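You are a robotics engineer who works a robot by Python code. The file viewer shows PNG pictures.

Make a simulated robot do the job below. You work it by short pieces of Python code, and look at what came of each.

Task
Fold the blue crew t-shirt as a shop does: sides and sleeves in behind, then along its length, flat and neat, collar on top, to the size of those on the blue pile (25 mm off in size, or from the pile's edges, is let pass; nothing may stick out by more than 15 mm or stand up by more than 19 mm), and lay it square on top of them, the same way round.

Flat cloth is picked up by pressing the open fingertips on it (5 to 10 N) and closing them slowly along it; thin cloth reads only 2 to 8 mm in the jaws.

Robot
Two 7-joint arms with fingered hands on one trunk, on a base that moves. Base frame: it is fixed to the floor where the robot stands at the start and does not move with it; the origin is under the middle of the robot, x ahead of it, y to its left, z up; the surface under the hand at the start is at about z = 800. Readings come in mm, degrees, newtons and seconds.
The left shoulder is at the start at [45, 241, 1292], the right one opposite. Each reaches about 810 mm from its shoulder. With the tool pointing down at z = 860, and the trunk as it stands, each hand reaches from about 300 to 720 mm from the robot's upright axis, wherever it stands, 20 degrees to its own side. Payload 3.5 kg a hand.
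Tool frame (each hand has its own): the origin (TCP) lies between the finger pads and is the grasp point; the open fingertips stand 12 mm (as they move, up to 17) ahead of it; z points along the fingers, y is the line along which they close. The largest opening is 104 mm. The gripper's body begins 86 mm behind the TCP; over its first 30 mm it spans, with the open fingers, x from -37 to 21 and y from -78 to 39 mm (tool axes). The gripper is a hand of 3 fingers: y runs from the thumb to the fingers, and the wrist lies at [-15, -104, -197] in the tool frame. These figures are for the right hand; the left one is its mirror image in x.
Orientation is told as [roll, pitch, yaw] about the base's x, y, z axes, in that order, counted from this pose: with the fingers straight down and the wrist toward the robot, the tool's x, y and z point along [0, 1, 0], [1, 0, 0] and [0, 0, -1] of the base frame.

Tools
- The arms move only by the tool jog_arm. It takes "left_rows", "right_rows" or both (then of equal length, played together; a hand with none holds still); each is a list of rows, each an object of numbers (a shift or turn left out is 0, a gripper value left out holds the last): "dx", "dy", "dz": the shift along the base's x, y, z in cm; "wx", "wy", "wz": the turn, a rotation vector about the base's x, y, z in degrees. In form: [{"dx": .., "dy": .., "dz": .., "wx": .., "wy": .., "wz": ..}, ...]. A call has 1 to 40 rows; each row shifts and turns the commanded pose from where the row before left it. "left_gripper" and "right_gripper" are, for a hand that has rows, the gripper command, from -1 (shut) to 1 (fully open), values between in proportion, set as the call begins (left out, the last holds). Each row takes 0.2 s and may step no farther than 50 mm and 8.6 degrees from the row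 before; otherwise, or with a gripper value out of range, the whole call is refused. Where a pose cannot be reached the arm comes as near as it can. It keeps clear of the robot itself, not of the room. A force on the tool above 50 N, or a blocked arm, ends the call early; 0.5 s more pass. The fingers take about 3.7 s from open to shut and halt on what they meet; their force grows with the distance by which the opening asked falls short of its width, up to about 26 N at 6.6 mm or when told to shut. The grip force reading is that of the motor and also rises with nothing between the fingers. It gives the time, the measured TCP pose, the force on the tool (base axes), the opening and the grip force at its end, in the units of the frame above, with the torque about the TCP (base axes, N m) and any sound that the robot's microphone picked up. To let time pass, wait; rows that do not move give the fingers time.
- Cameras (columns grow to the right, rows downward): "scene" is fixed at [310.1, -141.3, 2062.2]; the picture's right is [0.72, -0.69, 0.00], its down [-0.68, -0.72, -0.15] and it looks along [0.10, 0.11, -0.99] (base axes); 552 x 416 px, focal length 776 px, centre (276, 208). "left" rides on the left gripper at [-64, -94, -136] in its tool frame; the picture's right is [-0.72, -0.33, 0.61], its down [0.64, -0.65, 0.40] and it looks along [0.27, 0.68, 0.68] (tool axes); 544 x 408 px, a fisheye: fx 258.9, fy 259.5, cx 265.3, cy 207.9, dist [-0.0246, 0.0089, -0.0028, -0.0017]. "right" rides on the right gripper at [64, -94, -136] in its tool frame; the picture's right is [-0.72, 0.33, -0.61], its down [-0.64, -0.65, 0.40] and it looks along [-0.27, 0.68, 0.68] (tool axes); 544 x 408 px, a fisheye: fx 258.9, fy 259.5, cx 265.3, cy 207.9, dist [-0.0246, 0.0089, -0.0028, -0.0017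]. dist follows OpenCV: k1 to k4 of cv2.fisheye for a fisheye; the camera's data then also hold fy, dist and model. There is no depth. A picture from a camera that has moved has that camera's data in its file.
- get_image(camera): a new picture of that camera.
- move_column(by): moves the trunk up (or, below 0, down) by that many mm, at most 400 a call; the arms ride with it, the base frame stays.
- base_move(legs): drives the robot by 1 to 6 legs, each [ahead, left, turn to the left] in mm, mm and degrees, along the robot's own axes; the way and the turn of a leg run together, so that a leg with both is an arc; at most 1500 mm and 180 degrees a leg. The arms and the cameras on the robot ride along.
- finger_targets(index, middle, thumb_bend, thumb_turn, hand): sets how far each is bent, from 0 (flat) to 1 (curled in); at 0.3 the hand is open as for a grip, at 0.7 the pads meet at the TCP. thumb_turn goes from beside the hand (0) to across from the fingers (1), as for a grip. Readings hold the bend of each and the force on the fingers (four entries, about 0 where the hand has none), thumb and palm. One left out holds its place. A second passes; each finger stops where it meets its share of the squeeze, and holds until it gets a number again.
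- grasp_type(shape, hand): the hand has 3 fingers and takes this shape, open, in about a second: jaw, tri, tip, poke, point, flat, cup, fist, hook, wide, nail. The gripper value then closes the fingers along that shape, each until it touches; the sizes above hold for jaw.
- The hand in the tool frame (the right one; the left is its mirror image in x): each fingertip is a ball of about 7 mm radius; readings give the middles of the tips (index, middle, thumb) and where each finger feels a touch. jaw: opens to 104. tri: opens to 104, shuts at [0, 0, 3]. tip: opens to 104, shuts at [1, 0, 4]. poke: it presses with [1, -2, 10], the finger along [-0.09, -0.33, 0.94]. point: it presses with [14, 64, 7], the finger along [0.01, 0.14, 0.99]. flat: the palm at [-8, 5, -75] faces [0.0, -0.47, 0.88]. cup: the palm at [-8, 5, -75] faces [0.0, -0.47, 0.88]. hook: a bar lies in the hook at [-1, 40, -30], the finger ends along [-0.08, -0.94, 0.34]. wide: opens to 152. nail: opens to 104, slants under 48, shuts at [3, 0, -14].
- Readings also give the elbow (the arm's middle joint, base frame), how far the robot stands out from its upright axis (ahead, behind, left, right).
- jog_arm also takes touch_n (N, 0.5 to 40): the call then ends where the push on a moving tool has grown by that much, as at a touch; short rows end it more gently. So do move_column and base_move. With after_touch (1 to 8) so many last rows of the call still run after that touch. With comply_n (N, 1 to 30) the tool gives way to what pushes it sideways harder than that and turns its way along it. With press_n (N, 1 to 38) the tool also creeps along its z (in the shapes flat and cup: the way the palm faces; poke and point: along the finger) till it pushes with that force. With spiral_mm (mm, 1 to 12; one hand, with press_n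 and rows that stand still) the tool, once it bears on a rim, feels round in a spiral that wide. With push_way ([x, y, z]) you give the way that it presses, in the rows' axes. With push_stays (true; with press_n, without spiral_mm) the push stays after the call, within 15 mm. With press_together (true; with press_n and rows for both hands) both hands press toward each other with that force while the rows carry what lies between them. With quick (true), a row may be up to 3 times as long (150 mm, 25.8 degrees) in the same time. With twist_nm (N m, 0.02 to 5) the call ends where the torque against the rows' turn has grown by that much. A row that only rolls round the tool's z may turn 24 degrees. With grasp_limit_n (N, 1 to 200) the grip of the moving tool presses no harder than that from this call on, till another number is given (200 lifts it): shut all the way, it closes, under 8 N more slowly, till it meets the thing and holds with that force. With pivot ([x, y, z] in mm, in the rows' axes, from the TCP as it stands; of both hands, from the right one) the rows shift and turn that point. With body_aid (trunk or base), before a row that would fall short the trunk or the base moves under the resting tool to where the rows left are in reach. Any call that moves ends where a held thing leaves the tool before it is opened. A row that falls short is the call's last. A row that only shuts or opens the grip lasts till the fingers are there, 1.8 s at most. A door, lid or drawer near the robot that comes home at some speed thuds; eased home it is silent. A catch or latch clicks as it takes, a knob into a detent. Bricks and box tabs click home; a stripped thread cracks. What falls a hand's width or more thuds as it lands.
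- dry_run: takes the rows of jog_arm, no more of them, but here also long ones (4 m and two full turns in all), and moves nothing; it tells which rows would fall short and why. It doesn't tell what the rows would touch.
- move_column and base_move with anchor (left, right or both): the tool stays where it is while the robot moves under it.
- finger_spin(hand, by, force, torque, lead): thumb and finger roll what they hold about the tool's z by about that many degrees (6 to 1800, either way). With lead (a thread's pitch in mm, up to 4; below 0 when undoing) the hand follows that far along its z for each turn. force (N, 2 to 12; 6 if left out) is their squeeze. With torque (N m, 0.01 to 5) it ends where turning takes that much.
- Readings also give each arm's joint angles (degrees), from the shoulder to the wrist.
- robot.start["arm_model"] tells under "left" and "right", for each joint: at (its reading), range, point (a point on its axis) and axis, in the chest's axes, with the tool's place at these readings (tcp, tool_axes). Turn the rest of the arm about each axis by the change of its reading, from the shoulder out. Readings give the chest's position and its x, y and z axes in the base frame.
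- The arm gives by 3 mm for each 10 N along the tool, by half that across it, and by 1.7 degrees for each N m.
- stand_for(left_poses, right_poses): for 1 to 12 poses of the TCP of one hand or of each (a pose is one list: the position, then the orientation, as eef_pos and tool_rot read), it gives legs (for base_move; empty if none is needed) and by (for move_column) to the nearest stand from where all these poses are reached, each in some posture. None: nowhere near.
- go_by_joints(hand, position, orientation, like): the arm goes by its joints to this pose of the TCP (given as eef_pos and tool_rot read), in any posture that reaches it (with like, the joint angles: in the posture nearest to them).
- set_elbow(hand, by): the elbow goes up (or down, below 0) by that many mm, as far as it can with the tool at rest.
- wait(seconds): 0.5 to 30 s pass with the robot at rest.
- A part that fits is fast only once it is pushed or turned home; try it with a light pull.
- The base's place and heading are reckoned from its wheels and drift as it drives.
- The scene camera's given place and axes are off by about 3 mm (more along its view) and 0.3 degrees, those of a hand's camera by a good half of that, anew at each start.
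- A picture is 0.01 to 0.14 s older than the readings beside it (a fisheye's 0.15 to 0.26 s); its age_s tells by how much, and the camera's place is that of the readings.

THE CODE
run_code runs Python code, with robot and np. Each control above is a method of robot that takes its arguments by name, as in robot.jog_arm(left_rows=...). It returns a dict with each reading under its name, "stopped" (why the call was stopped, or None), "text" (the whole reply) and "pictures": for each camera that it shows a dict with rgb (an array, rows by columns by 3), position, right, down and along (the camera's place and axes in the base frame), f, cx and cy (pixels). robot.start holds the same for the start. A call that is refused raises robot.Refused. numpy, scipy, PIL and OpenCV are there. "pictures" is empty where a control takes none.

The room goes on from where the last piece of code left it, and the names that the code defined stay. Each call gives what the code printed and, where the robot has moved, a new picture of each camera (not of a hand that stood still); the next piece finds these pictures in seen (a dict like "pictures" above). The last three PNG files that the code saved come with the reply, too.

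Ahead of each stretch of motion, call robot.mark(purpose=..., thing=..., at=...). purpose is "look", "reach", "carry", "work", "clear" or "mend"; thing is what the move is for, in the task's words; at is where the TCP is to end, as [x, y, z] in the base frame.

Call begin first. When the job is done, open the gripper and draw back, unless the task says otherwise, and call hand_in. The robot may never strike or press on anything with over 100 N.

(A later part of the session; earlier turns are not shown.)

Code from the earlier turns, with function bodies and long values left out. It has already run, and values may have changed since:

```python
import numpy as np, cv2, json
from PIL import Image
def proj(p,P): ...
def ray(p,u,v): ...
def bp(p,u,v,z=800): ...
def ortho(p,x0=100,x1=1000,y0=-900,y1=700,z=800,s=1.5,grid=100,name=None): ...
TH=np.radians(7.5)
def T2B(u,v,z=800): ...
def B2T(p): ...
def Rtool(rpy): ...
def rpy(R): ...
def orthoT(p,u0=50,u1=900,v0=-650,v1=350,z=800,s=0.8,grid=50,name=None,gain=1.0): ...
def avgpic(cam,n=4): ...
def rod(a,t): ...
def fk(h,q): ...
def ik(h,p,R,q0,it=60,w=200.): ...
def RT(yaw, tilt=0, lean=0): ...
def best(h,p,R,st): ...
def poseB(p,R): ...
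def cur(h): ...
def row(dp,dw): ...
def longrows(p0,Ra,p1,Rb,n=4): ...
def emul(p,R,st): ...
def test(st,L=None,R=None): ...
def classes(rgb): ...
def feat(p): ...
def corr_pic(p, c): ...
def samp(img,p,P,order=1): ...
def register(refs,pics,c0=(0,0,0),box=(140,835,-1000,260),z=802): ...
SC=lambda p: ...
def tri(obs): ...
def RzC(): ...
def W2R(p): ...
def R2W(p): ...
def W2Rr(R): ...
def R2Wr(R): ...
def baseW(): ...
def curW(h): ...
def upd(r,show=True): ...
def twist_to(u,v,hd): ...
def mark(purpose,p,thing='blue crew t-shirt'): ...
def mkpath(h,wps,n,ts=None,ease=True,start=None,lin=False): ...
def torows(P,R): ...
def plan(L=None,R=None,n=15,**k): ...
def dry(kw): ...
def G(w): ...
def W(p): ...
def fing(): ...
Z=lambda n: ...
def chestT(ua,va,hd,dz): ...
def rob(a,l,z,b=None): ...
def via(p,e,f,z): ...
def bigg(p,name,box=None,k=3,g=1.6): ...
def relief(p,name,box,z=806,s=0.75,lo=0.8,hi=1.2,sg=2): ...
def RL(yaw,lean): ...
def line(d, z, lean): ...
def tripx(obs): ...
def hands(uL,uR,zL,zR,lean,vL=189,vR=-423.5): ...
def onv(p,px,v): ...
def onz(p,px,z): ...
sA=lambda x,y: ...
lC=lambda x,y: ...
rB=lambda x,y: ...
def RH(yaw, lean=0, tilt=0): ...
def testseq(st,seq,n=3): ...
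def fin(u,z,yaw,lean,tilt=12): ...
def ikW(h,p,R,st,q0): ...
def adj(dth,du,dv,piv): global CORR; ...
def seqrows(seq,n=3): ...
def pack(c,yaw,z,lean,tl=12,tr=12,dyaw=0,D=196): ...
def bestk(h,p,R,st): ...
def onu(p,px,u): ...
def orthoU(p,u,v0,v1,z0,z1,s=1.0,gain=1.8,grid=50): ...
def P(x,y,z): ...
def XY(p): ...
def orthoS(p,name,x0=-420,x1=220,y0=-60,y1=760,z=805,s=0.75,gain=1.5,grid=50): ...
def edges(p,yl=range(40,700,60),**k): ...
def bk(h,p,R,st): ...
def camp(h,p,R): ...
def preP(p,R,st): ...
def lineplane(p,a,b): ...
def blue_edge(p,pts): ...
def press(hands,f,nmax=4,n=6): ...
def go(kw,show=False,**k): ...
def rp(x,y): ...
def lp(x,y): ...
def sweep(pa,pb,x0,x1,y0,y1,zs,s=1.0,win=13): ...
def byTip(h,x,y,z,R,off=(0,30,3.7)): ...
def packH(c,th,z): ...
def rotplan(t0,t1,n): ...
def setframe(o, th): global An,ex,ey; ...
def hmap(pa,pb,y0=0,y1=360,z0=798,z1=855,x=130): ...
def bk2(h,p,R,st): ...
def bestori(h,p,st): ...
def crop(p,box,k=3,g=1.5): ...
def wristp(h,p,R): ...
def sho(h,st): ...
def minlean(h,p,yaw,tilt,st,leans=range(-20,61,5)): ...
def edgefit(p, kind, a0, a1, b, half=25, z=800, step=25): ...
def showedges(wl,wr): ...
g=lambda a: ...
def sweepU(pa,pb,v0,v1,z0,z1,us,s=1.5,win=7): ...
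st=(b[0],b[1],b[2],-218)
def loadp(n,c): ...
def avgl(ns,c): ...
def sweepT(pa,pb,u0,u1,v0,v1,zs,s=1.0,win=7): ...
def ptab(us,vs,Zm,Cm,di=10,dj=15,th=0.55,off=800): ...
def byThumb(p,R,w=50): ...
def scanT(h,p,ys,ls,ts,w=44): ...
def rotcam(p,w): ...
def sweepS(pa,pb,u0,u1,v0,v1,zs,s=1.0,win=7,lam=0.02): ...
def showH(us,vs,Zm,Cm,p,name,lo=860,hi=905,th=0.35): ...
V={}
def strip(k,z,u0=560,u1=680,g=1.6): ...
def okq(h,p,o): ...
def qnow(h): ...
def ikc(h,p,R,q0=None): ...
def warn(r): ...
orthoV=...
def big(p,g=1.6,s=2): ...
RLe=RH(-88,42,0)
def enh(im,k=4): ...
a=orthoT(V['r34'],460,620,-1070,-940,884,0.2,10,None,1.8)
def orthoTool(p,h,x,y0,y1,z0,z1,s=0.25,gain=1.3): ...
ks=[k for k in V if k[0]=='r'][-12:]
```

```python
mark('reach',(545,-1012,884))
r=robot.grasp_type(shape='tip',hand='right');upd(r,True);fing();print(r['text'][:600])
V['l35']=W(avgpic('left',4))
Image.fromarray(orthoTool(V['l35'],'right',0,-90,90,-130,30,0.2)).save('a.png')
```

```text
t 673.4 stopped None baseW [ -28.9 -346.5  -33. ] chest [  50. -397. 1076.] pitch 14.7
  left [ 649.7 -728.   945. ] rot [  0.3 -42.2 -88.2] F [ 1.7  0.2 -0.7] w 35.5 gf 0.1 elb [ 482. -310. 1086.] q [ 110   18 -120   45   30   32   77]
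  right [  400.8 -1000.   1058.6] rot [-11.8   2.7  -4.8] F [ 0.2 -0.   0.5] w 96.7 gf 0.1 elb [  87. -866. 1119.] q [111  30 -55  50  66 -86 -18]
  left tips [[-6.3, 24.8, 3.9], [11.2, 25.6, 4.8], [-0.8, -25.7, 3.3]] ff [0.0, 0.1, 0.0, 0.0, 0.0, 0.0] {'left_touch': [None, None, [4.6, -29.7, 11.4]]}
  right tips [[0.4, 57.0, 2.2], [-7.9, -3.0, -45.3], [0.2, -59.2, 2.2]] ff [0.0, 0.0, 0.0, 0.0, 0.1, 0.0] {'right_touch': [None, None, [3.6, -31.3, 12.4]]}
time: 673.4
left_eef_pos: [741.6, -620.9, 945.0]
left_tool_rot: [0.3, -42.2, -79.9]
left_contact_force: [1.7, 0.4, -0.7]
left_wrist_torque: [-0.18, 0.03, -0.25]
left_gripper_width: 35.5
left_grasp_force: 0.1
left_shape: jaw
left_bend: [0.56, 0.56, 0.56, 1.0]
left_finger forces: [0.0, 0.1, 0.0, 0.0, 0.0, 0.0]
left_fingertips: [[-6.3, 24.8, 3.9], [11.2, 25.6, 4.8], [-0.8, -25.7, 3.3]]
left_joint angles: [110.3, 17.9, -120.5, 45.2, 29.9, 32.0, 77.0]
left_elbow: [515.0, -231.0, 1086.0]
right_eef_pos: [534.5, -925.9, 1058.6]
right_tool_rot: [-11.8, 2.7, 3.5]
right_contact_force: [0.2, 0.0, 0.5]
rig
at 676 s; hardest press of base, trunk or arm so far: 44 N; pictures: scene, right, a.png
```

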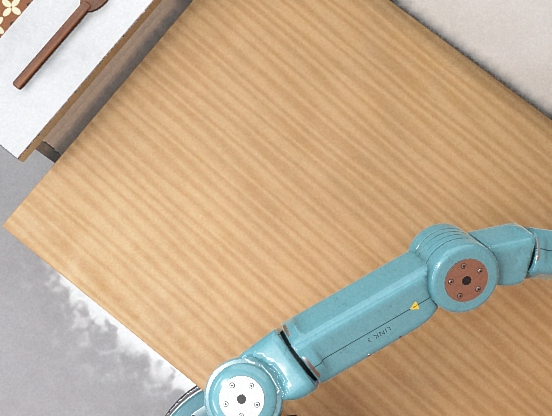

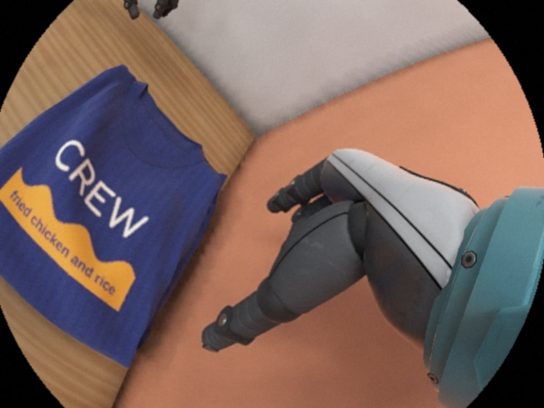

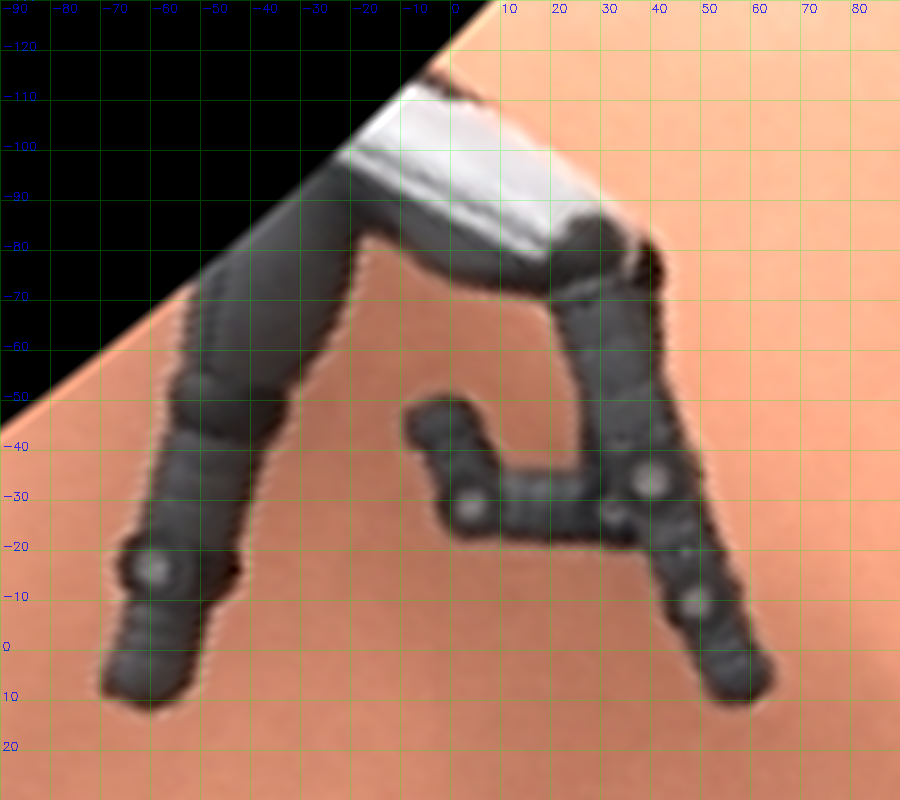

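```python
RRe=RH(-90,2,-33)
for p,R in [((545,-1012,912),RRe),((545,-1013,881),RRe),((545,-1003,887),RRe),((574,-1007,912),RH(-90,5,-45)),((569,-1007,886),RH(-90,5,-43))]:
    q,e=bk2('right',p,R,st);print(p,round(e,1),np.round(q).astype(int))
pl,_=byThumb((566,-748,878),RLe,44);print(pl)
kw=plan(L=[((600,-735,930),RLe),((570,-750,906),RLe),(pl,RLe)],R=[((460,-985,1010),RH(-45,3,-10)),((530,-992,945),RH(-85,2,-30)),((545,-1008,912),RRe)],n=20,ts=[0,0.42,0.8,1])
dry(kw)
P,Rs=mkpath('right',[((460,-985,1010),RH(-45,3,-10)),((530,-992,945),RH(-85,2,-30)),((545,-1008,912),RRe)],20,ts=[0,0.42,0.8,1])
q=qnow('right')
for p,R in list(zip(P,Rs))[::2]:
    q,e,el=ikc('right',p,R,q);print(p.round(),round(e,1),np.round(q).astype(int),el.round(),'wrist',wristp('right',p,R).round(),'cam',camp('right',p,R).round())
```

```text
(545, -1012, 912) 0.1 [103  12 -89  30  52 -54  98]
(545, -1013, 881) 0.2 [100  11 -89  28  51 -51  99]
(545, -1003, 887) 0.1 [100  13 -90  34  49 -54 103]
(574, -1007, 912) 0.1 [ 98  14 -86  35  38 -45 114]
(569, -1007, 886) 0.2 [ 97  13 -87  34  38 -44 114]
[ 566.68206907 -767.53190256  899.63422206]
left_rows max step 7.4 0.0
right_rows max step 15.2 6.3
every row is in reach
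[  401. -1000.  1059.] 0.1 [111  29 -56  47  66 -86 -19] [  88. -860. 1122.] wrist [ 309. -967. 1259.] cam [ 320. -902. 1183.]
[ 408. -996. 1053.] 0.1 [110  29 -55  49  65 -84 -11] [  89. -861. 1116.] wrist [ 312. -962. 1252.] cam [ 333. -897. 1179.]
[ 423. -991. 1042.] 0.1 [107  29 -55  51  62 -82   3] [  90. -862. 1106.] wrist [ 320. -955. 1236.] cam [ 357. -889. 1171.]
[ 438. -987. 1028.] 0.1 [105  29 -55  53  59 -80  17] [  94. -861. 1095.] wrist [ 329. -947. 1219.] cam [ 383. -885. 1162.]
[ 455. -985. 1014.] 0.1 [103  28 -55  53  55 -78  30] [ 100. -858. 1086.] wrist [ 341. -941. 1201.] cam [ 409. -885. 1153.]
[ 475. -985.  998.] 0.1 [101  26 -56  54  49 -75  45] [ 106. -854. 1073.] wrist [ 355. -929. 1178.] cam [ 436. -885. 1139.]
[ 498. -987.  979.] 0.1 [ 99  23 -57  53  43 -72  61] [ 118. -845. 1061.] wrist [ 374. -915. 1150.] cam [ 466. -886. 1121.]
[ 519. -990.  959.] 0.2 [ 97  19 -58  49  36 -70  76] [ 134. -831. 1052.] wrist [ 396. -902. 1123.] cam [ 493. -890. 1103.]
[ 533. -993.  940.] 0.2 [ 96  16 -59  44  30 -68  88] [ 148. -817. 1044.] wrist [ 412. -892. 1098.] cam [ 512. -895. 1086.]
[  542. -1002.   922.] 0.1 [ 95  13 -59  36  28 -63  90] [ 159. -804. 1042.] wrist [ 422. -896. 1077.] cam [ 521. -903. 1068.]
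[  545. -1008.   912.] 0.2 [ 95  11 -59  32  27 -60  92] [ 164. -797. 1041.] wrist [ 425. -899. 1065.] cam [ 525. -909. 1058.]
at 679 s; hardest press of base, trunk or arm so far: 44 N; pictures: scene
```

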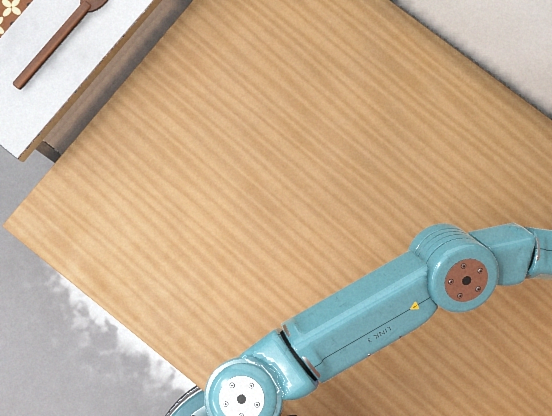

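```python
mark('reach',(545,-1008,912))
r=go(kw,True,left_gripper=G(44),right_gripper=G(25));warn(r);fing()
V['l36']=W(avgpic('left',5));V['r36']=W(avgpic('right',5))
Image.fromarray(big(V['l36'],1.8)).save('a.png');Image.fromarray(big(V['r36'],1.6)).save('b.png')
```

```text
t 683.9 stopped None baseW [ -28.9 -346.5  -33. ] chest [  50. -398. 1075.] pitch 14.8
  left [ 567.1 -767.   899.5] rot [ -0.1 -41.8 -87.9] F [ 2.2  0.5 -0.7] w 42.7 gf 0.1 elb [ 484. -304. 1053.] q [ 103   20 -107   64   31   12   63]
  right [  544.9 -1007.3   911.5] rot [ 33.1  -2.  -90.1] F [1.2 0.4 0.9] w 22.3 gf 0.1 elb [ 162. -807. 1033.] q [ 95  12 -57  37  25 -63  93]
['hardest press of base, trunk or arm so far: 44 N']
  left tips [[-6.3, 29.0, 3.5], [10.9, 28.9, 4.3], [-0.3, -30.5, 2.9]] ff [0.0, 0.0, 0.0, 0.0, 0.0, 0.1] {'left_touch': [None, None, [4.6, -29.7, 11.4]]}
  right tips [[-0.1, 19.8, 3.7], [-8.9, -4.0, -46.6], [-0.3, -20.9, 2.7]] ff [0.1, 0.0, 0.1, 0.0, 0.0, 0.0] {'right_touch': [None, None, [3.6, -31.3, 12.4]]}
at 684 s; hardest press of base, trunk or arm so far: 44 N; pictures: scene, right, left, a.png, b.png
```

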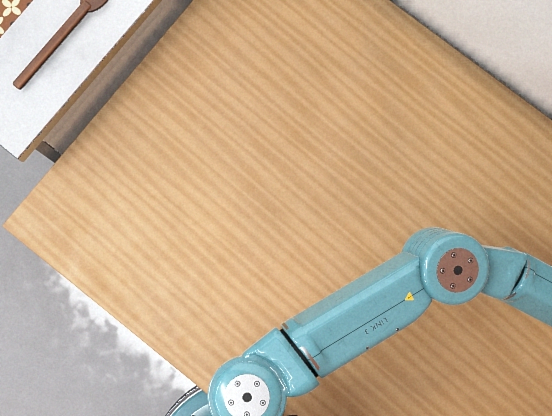

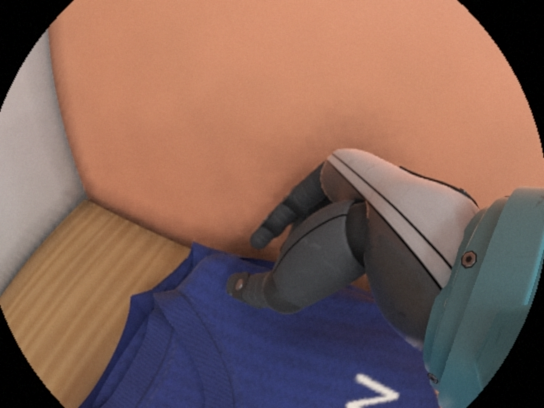

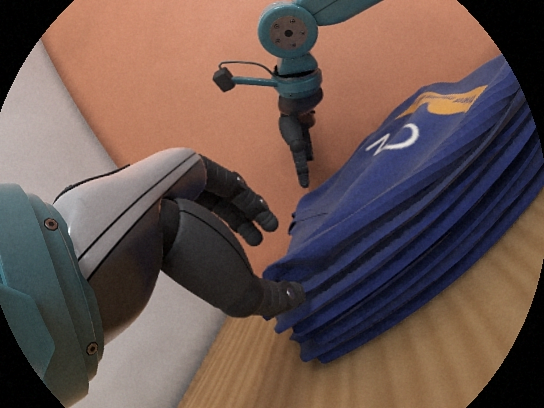

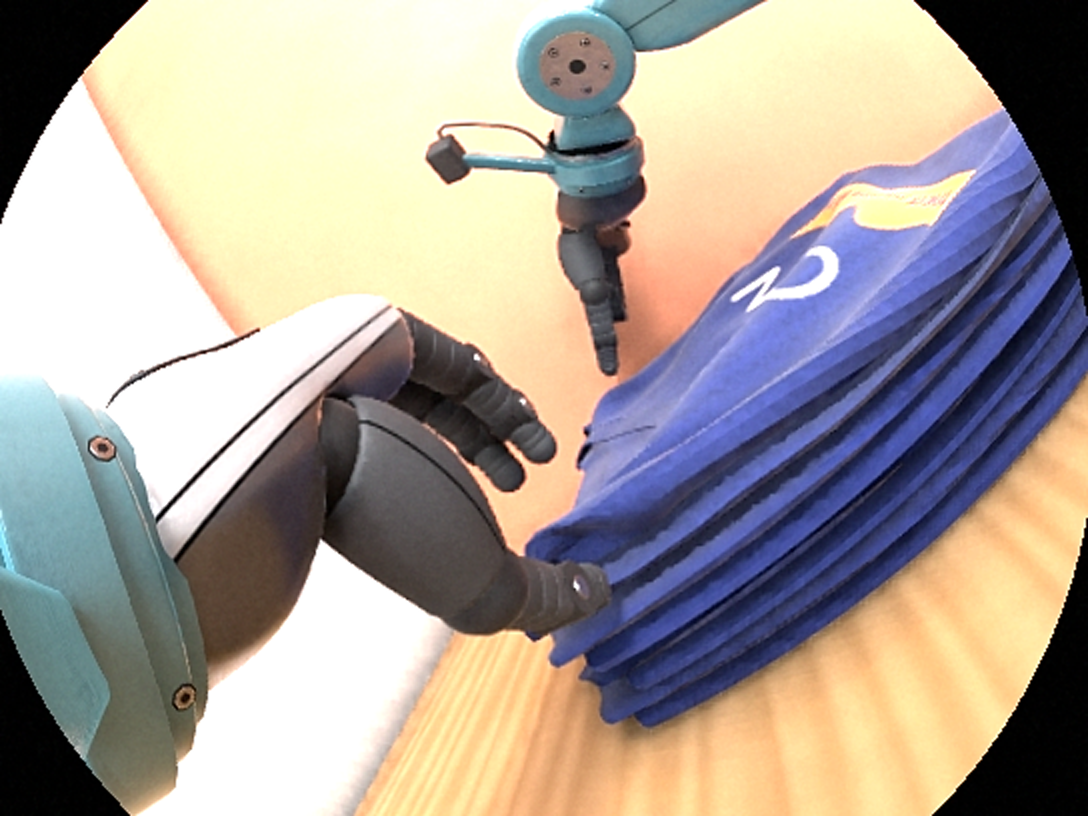

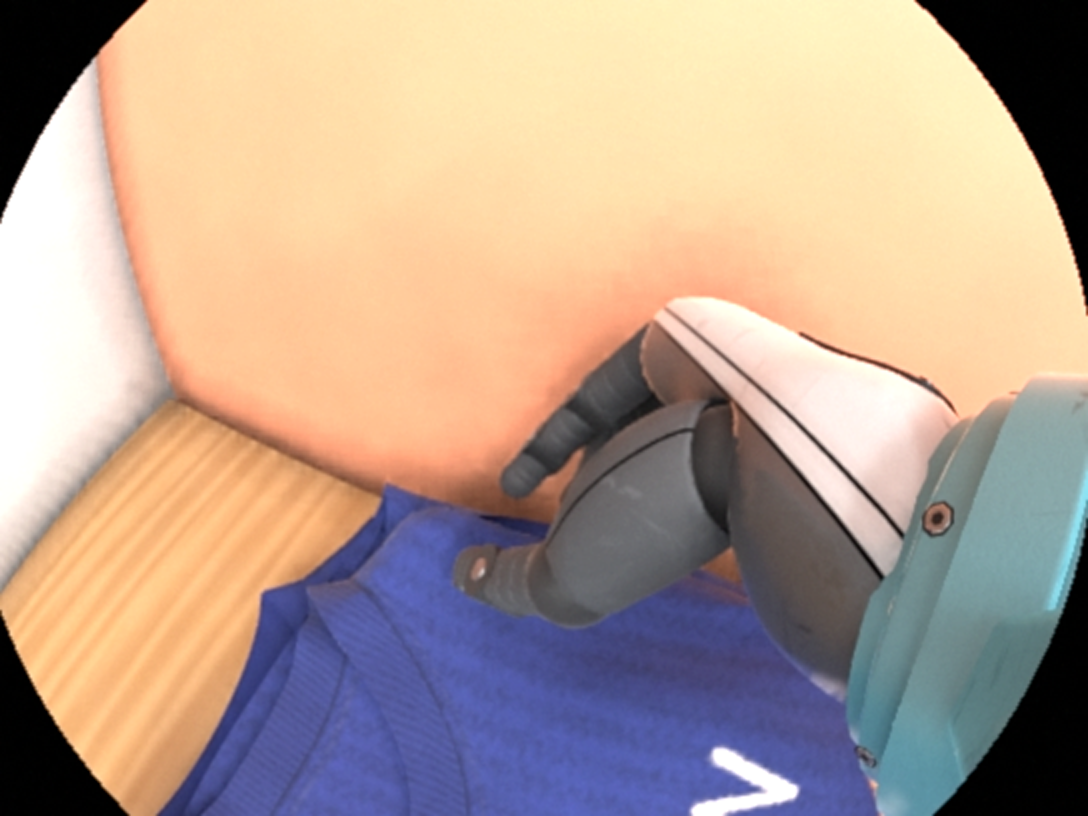

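```python
rows=[]
for z in (872,880,888):
    rows.append(np.hstack([orthoT(V[k],490,650,-1060,-900,z,0.4,10,None,1.9) for k in ('r36','r34')]+[np.dstack([enh(orthoT(V['r36'],490,650,-1060,-900,z,0.4,0,None,1.9),5)]*3)]))
Image.fromarray(np.vstack(rows)).save('a.png')
Image.fromarray(orthoV(V['l36'],-765,480,640,830,930,0.16,2.4)).save('b.png')
Image.fromarray(orthoV(V['l36'],-1010,460,640,850,950,0.2,2.2)).save('c.png')
print(B2T(np.array(V['l36']['position'])),B2T(np.array(V['r36']['position'])))
```

```text
[ 498.34818863 -609.47550951  937.3       ] [ 524.35655175 -908.14630662 1056.9       ]
at 684 s; hardest press of base, trunk or arm so far: 44 N; pictures: a.png, b.png, c.png
```

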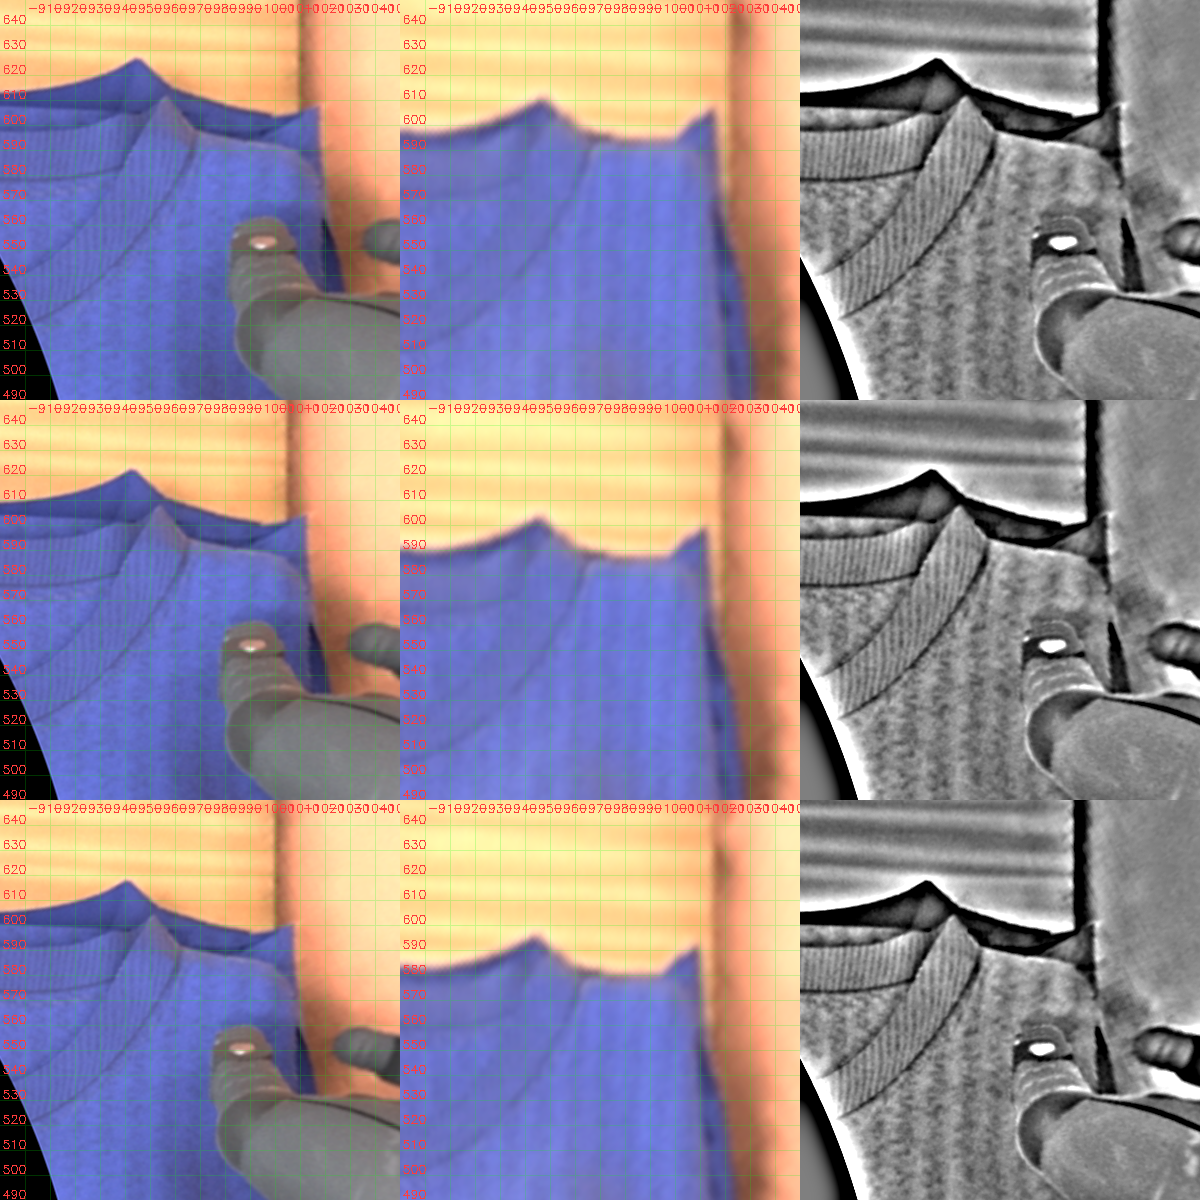

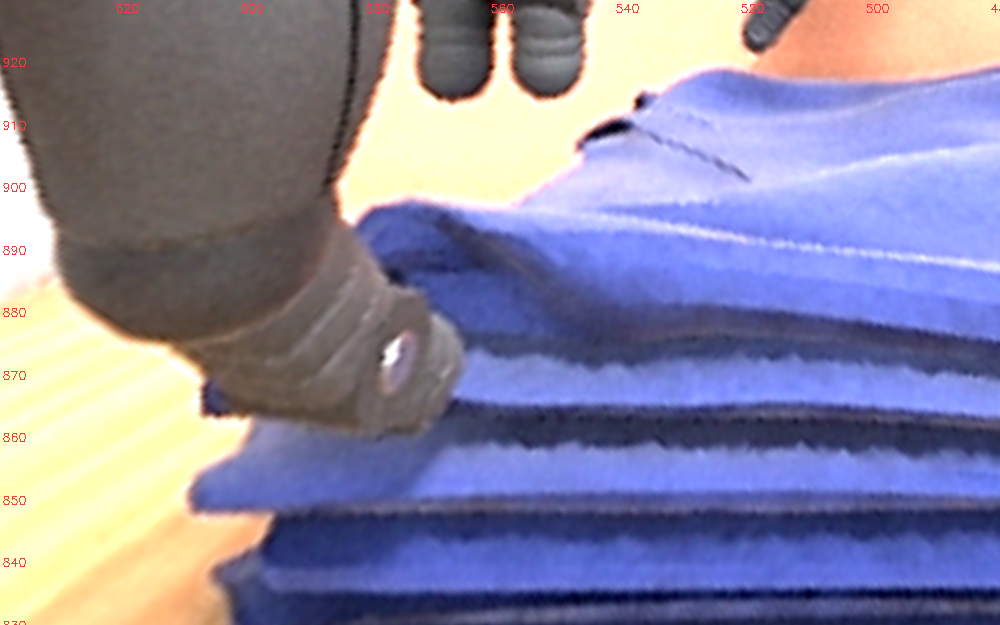

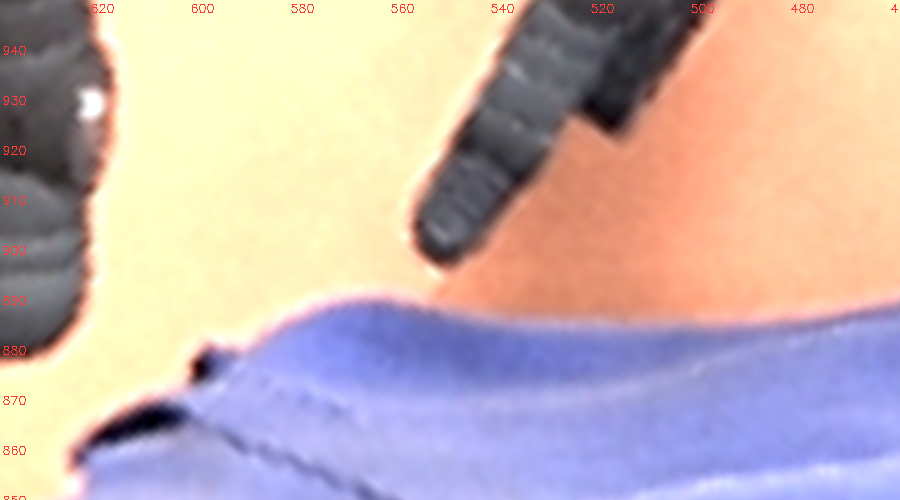

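```python
pl,_=byThumb((566,-768,879.5),RLe,46)
kw=plan(L=[(pl,RLe)],R=[((546,-1014.5,902),RRe),((546,-1015.5,885.5),RRe)],n=7)
mark('reach',(546,-1015.5,885.5))
r=go(kw,True,touch_n=6);warn(r);fing()
V['l37']=W(avgpic('left',5));V['r37']=W(avgpic('right',5))
def crop(p,x0,x1,y0,y1,s,g): return cv2.resize(np.clip(p['rgb'][y0:y1,x0:x1].astype(float)*g,0,255).astype(np.uint8),None,fx=s,fy=s,interpolation=cv2.INTER_CUBIC)
Image.fromarray(crop(V['l37'],230,400,150,340,5,2.2)).save('a.png');Image.fromarray(crop(V['r37'],130,340,190,360,5,2.0)).save('b.png')
```

```text
left_rows max step 3.9 0.0
right_rows max step 5.1 0.1
t 685.6 stopped None baseW [ -28.9 -346.5  -33. ] chest [  50. -398. 1075.] pitch 14.8
  left [ 566.7 -788.   901.3] rot [ -0.1 -41.8 -87.9] F [ 2.6  0.6 -1.2] w 42.7 gf 0.0 elb [ 475. -328. 1055.] q [ 104   15 -109   57   31   14   65]
  right [  546.3 -1015.9   886.3] rot [ 33.1  -2.  -90.1] F [1.2 0.4 0.5] w 22.3 gf 0.0 elb [ 168. -798. 1028.] q [ 94  10 -57  31  24 -58  92]
['hardest press of base, trunk or arm so far: 44 N']
  left tips [[-6.3, 29.0, 3.5], [10.9, 28.9, 4.3], [-0.3, -30.5, 2.9]] ff [0.1, 0.1, 0.1, 0.0, 0.0, 0.0] {'left_touch': [None, None, [4.6, -29.7, 11.4]]}
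  right tips [[-0.1, 19.8, 3.7], [-8.9, -4.0, -46.6], [-0.3, -20.9, 2.7]] ff [0.0, 0.1, 0.1, 0.0, 0.1, 0.0] {'right_touch': [None, None, [3.6, -31.3, 12.4]]}
at 686 s; hardest press of base, trunk or arm so far: 44 N; pictures: scene, right, left, a.png, b.png
```

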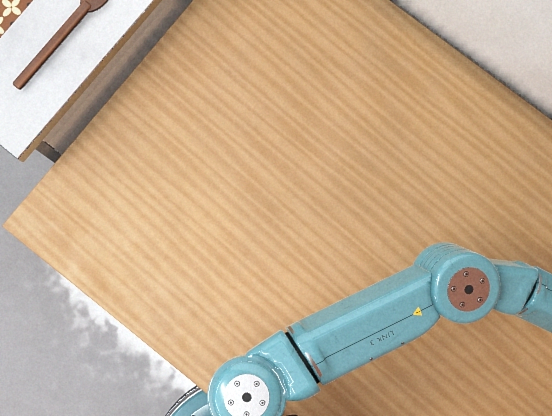

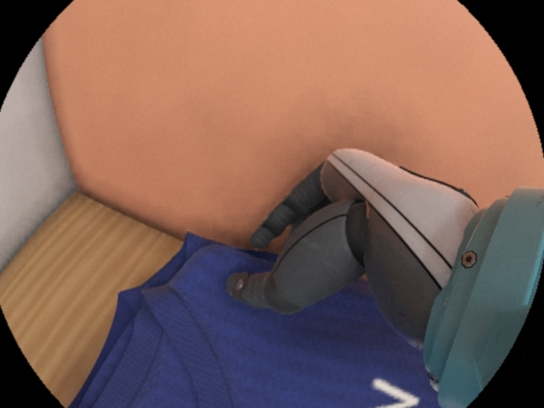

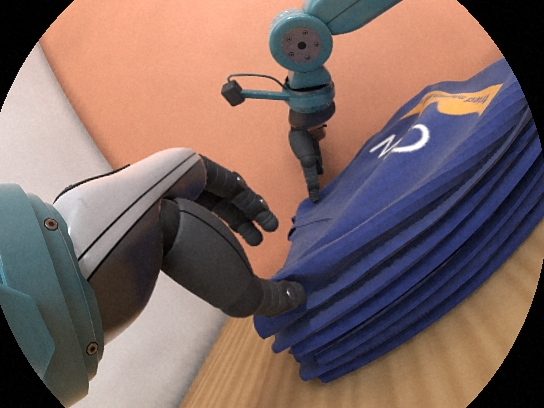

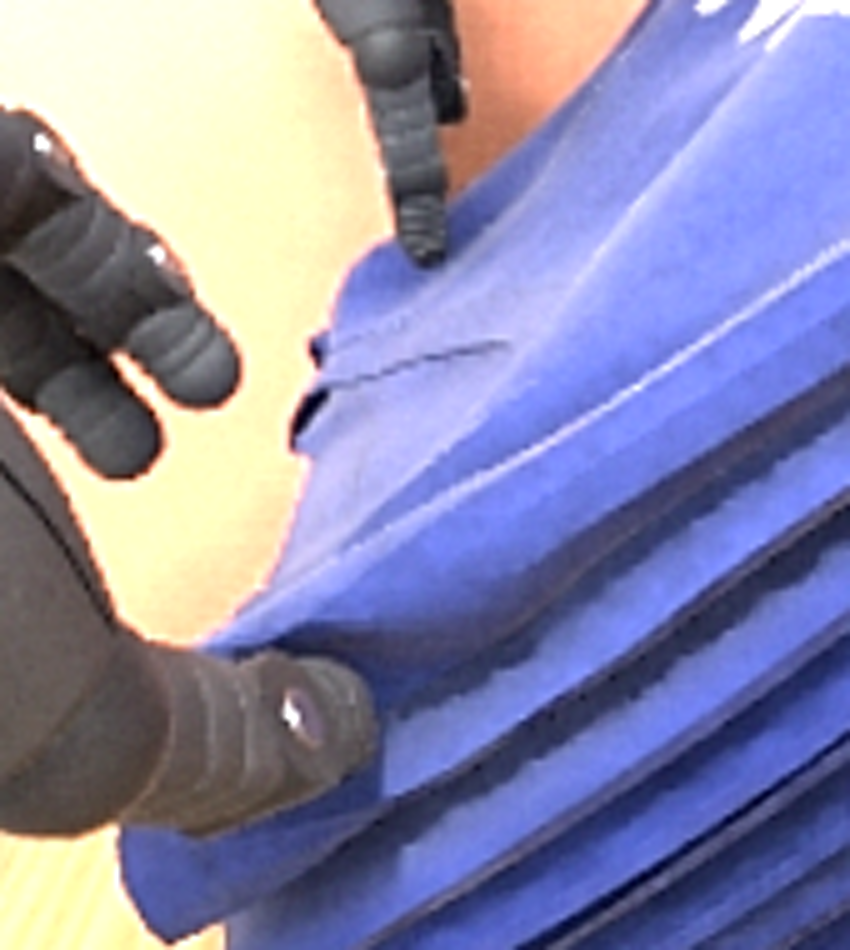

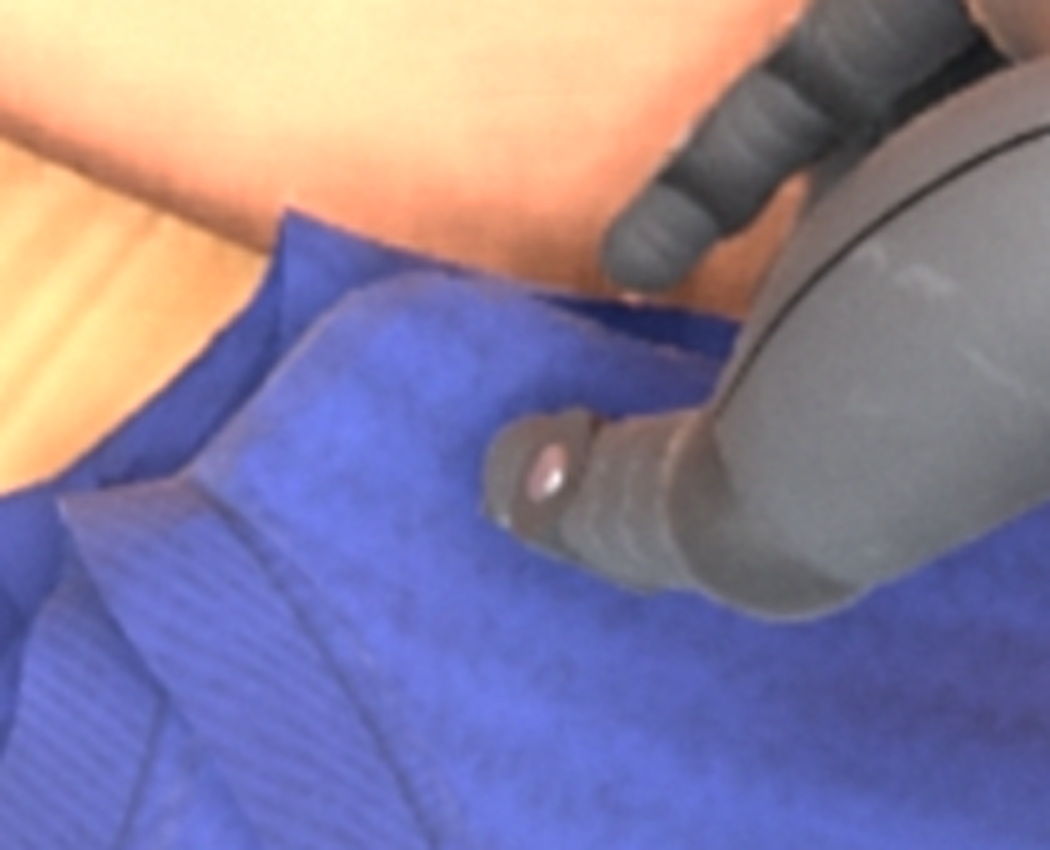

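```python
pL=curW('left')[0];pR=curW('right')[0]
PL=[pL+(np.array([566.5,-774,891.5])-pL)*min(1,k/7) for k in range(11)]
PR=[pR+(np.array([546.3,-1005,885.5])-pR)*min(1,k/3) for k in range(11)]
kw={'left_rows':torows(np.array(PL),[curW('left')[1]]*11),'right_rows':torows(np.array(PR),[curW('right')[1]]*11)}
mark('work',(546.3,-1005,885.5))
r=go(kw,True,left_gripper=-1,right_gripper=-1,grasp_limit_n=8);warn(r);fing()
V['l38']=W(avgpic('left',5));V['r38']=W(avgpic('right',5))
Image.fromarray(crop(V['l38'],230,400,150,340,5,2.2)).save('a.png');Image.fromarray(crop(V['r38'],130,340,190,360,5,2.0)).save('b.png')
```

```text
t 688.1 stopped None baseW [ -28.9 -346.5  -33. ] chest [  50. -398. 1075.] pitch 14.8
  left [ 566.7 -774.2  892.2] rot [ -0.  -41.8 -88. ] F [ 2.   0.3 -0.1] w 0.0 gf 8.0 elb [ 480. -312. 1048.] q [ 102   18 -107   61   31   13   63]
  right [  546.  -1005.7   885.5] rot [ 33.1  -2.  -90.1] F [ 0.8 -0.4  0.7] w 0.0 gf 8.2 elb [ 162. -804. 1020.] q [ 92  12 -57  36  23 -60  94]
['hardest press of base, trunk or arm so far: 44 N']
  left tips [[-5.8, 6.1, 4.8], [11.5, 3.7, 5.9], [0.1, -10.0, 5.3]] ff [0.1, 0.0, 0.1, 0.1, 0.0, 0.0] {'left_touch': [None, None, [4.6, -29.7, 11.4]]}
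  right tips [[1.3, 5.5, 4.9], [-8.0, -2.6, -57.4], [-0.3, -9.9, 3.8]] ff [0.1, 0.0, 0.1, 0.0, 0.0, 0.0] {'right_touch': [None, None, [3.6, -31.3, 12.4]]}
at 689 s; hardest press of base, trunk or arm so far: 44 N; pictures: scene, right, left, a.png, b.png
```

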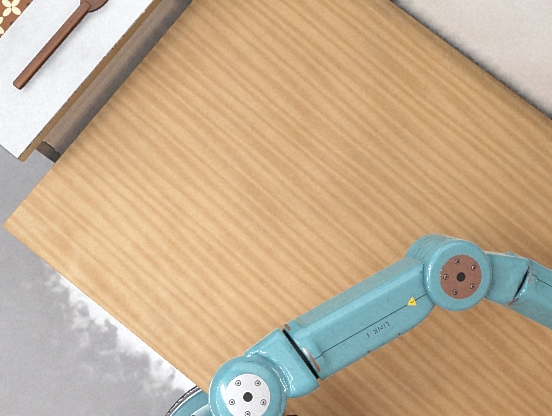

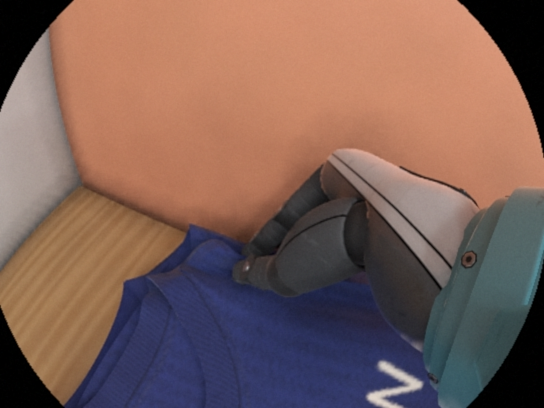

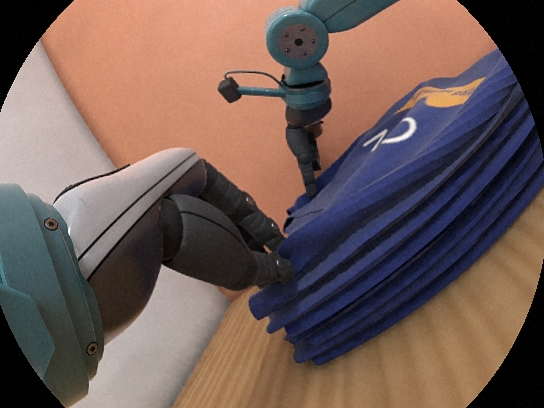

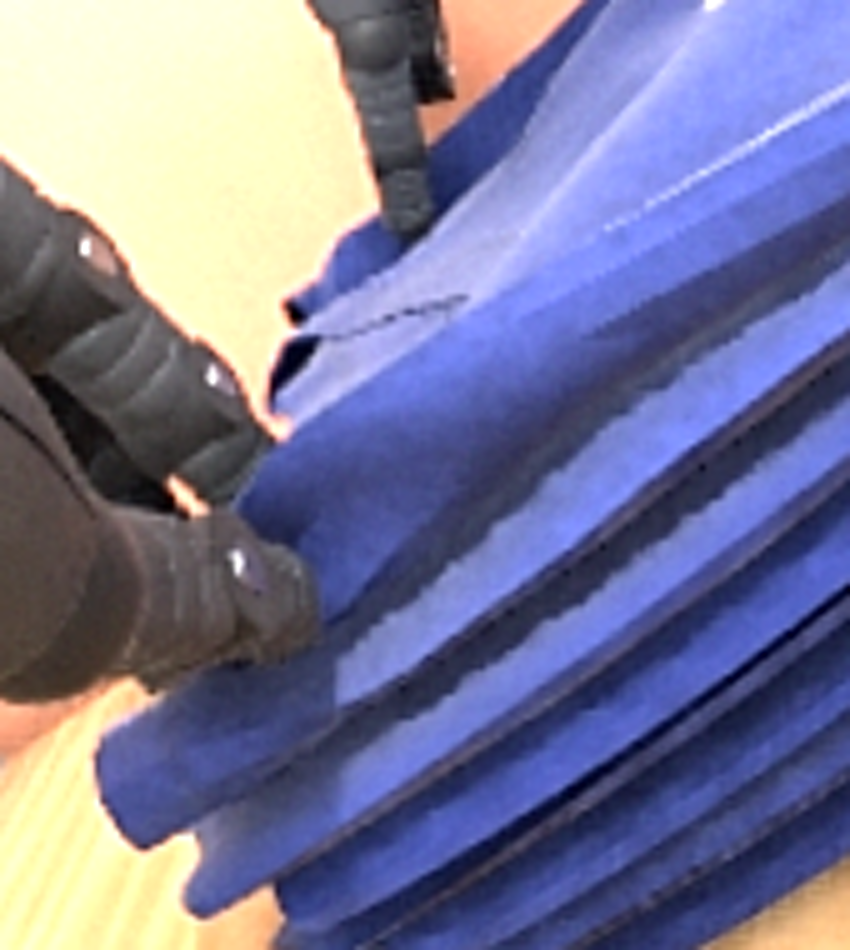

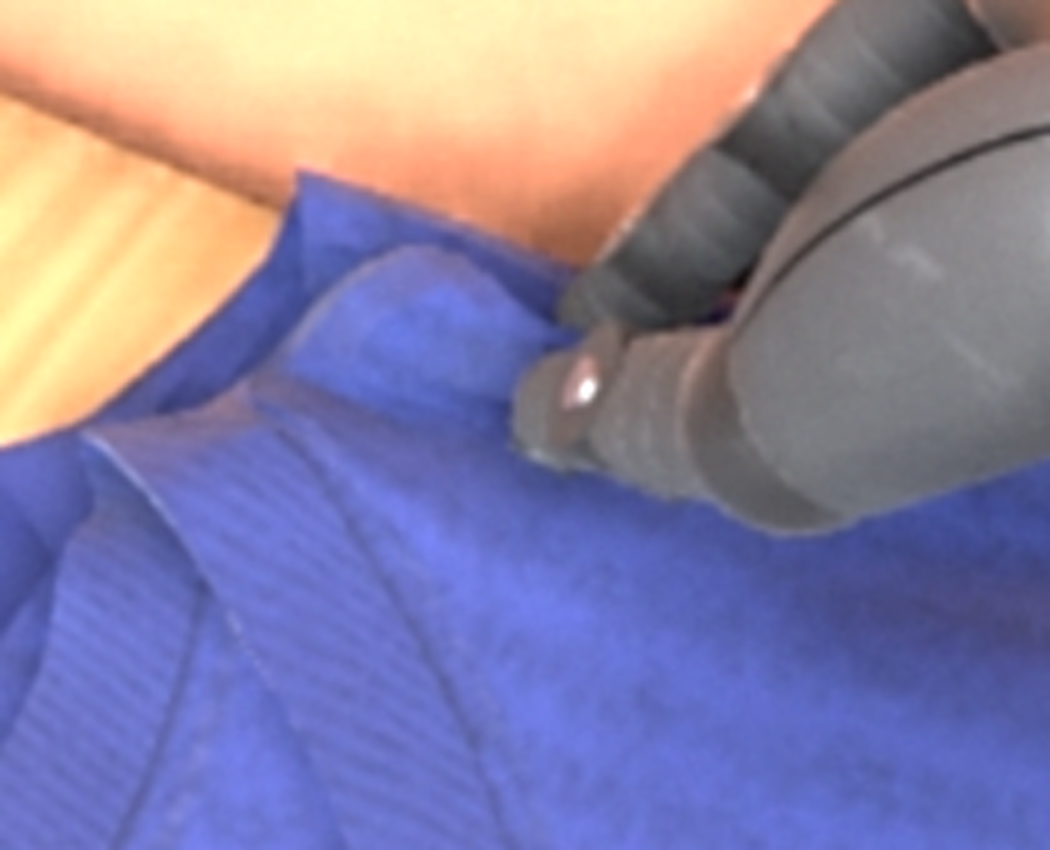

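```python
LP1=curW('left')[0].copy();RP1=curW('right')[0].copy()
kw=plan(L=[((570,-773.5,906),RLe),((574,-773,918),RLe)],R=[((550,-1006.5,900),RH(-90,2,-35)),((557,-1007,913),RH(-90,3,-38))],n=8)
if dry(kw):
    mark('work',(557,-1007,913))
    r=go(kw,True);warn(r)
V['l39']=W(avgpic('left',5));V['r39']=W(avgpic('right',5))
Image.fromarray(big(V['l39'],1.8)).save('a.png');Image.fromarray(crop(V['r39'],80,420,170,408,3,2.0)).save('b.png')
```

```text
left_rows max step 4.3 0.1
right_rows max step 4.8 1.0
every row is in reach
t 691.0 stopped None baseW [ -28.9 -346.5  -33. ] chest [  50. -398. 1075.] pitch 14.8
  left [ 574.3 -773.1  918.1] rot [ -0.2 -42.5 -87.8] F [ 1.8  0.2 -1.6] w 0.0 gf 8.2 elb [ 482. -312. 1065.] q [ 106   18 -109   61   31   15   66]
  right [  557.2 -1006.6   912.6] rot [ 38.   -2.9 -89.8] F [0.6 0.  0.2] w 0.0 gf 7.9 elb [ 158. -810. 1027.] q [ 94  13 -59  39  24 -58  98]
['hardest press of base, trunk or arm so far: 44 N']
at 691 s; hardest press of base, trunk or arm so far: 44 N; pictures: scene, right, left, a.png, b.png
```

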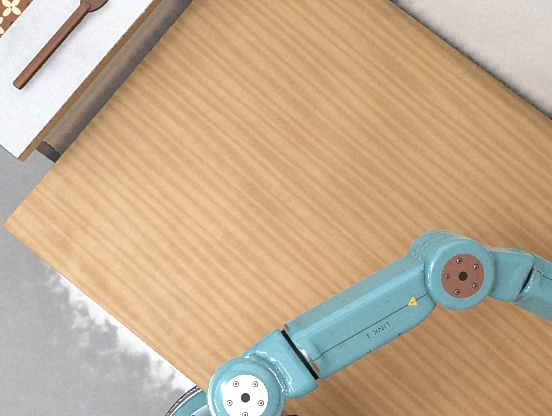

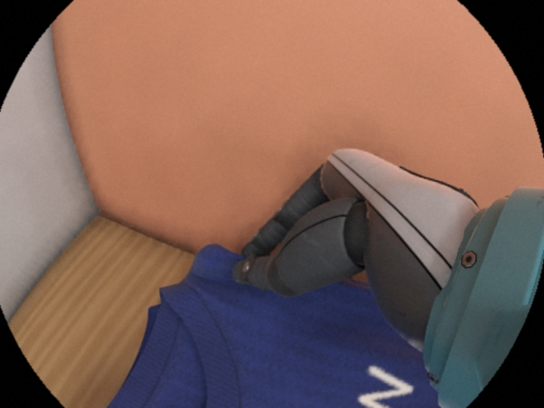

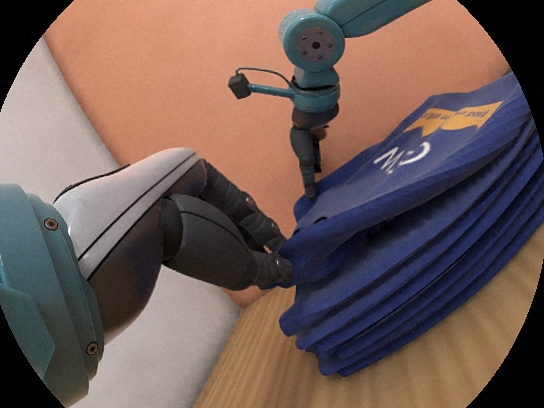

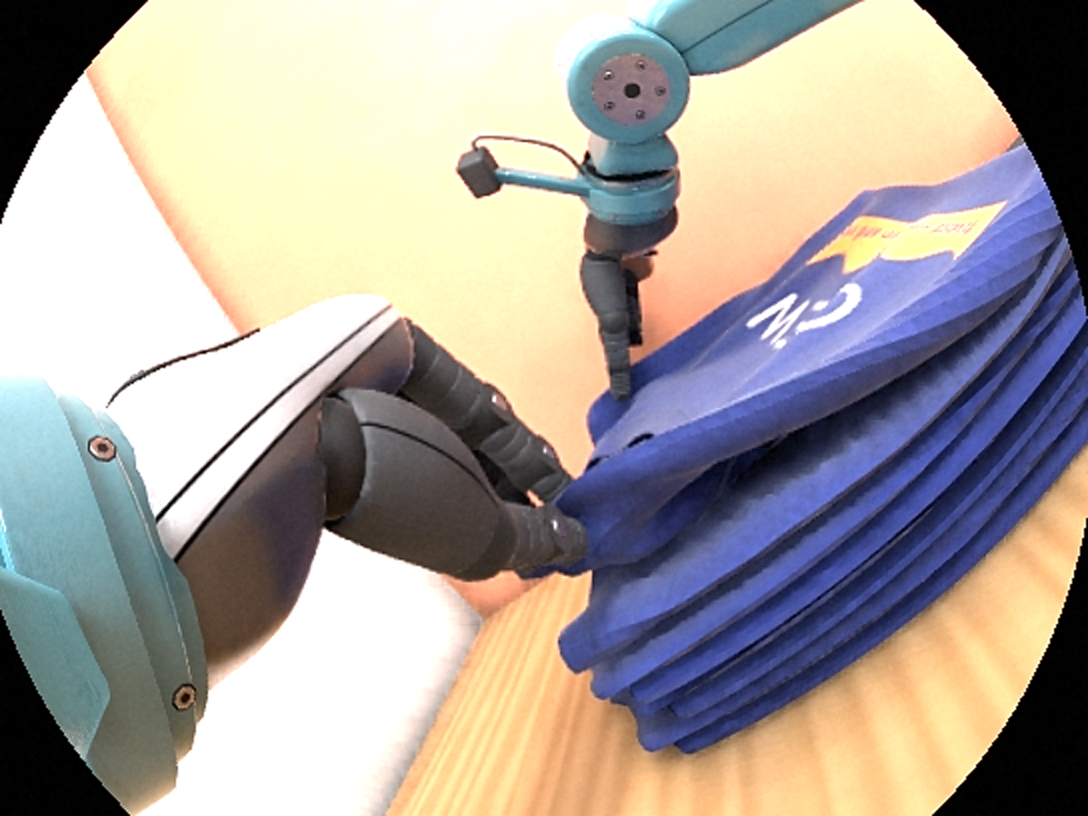

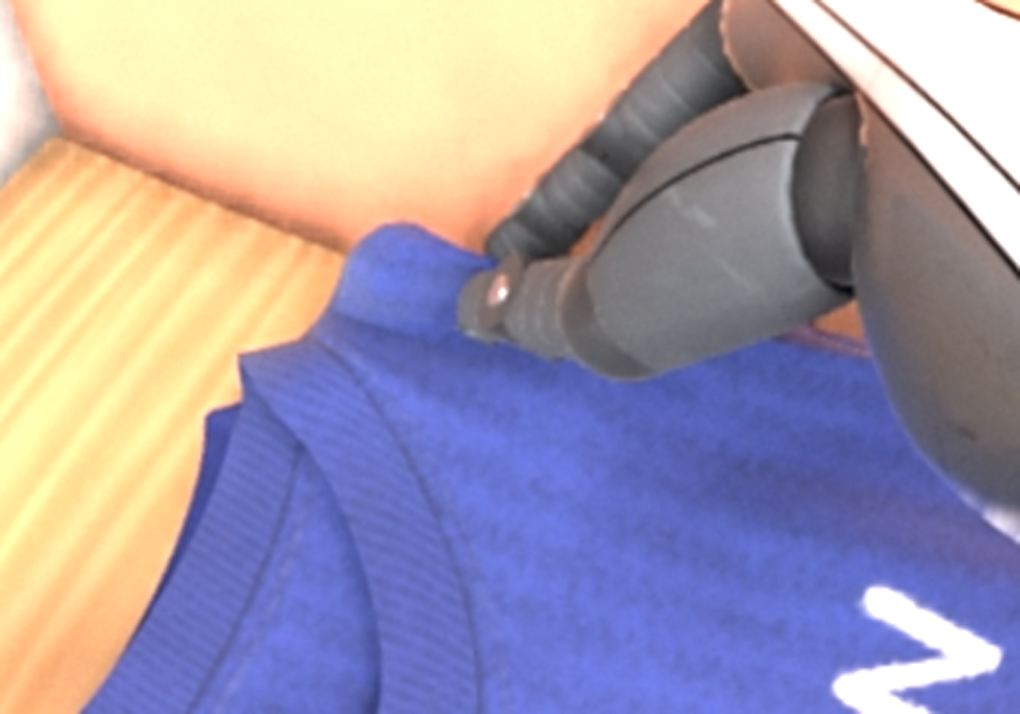

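```python
print([onz(V['r39'],(160,287.7),z) for z in (875,885,895,905)])
RRf=RH(-90,3,-42)
kw=plan(L=[((584,-772.5,916),RLe),((586,-772,903),RLe)],R=[((568,-1009,911),RH(-90,3,-41)),((570,-1010,897),RRf)],n=9)
if dry(kw):
    mark('work',(570,-1010,886))
    r=go(kw,True);warn(r)
V['l40']=W(avgpic('left',5));V['r40']=W(avgpic('right',5))
Image.fromarray(big(V['l40'],1.8)).save('a.png');Image.fromarray(crop(V['r40'],80,420,170,408,3,2.0)).save('b.png')
Image.fromarray(np.hstack([orthoV(V[k],-760,260,640,800,930,0.35,2.4) for k in ('l36',)]).repeat(1,0)).save('c.png')
Image.fromarray(np.vstack([orthoV(V[k],-760,250,640,800,930,0.35,2.4) for k in ('l36','l40')])).save('c.png')
```

```text
[array([ 626., -974.,  875.]), array([ 621., -970.,  885.]), array([ 615., -966.,  895.]), array([ 609., -962.,  905.])]
left_rows max step 3.7 0.2
right_rows max step 4.1 0.9
every row is in reach
t 694.2 stopped None baseW [ -28.9 -346.5  -33. ] chest [  50. -398. 1075.] pitch 14.8
  left [ 585.6 -772.4  903.1] rot [ -0.1 -41.9 -88. ] F [2.7 0.3 0. ] w 0.0 gf 8.4 elb [ 478. -319. 1058.] q [ 105   16 -111   56   31   18   67]
  right [  570.4 -1009.2   896.8] rot [ 41.8  -3.1 -90.1] F [1.  0.3 0.2] w 0.0 gf 8.2 elb [ 166. -800. 1020.] q [ 92  11 -59  33  22 -51 100]
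['hardest press of base, trunk or arm so far: 44 N']
at 696 s; hardest press of base, trunk or arm so far: 44 N; pictures: scene, right, left, a.png, b.png, c.png
```

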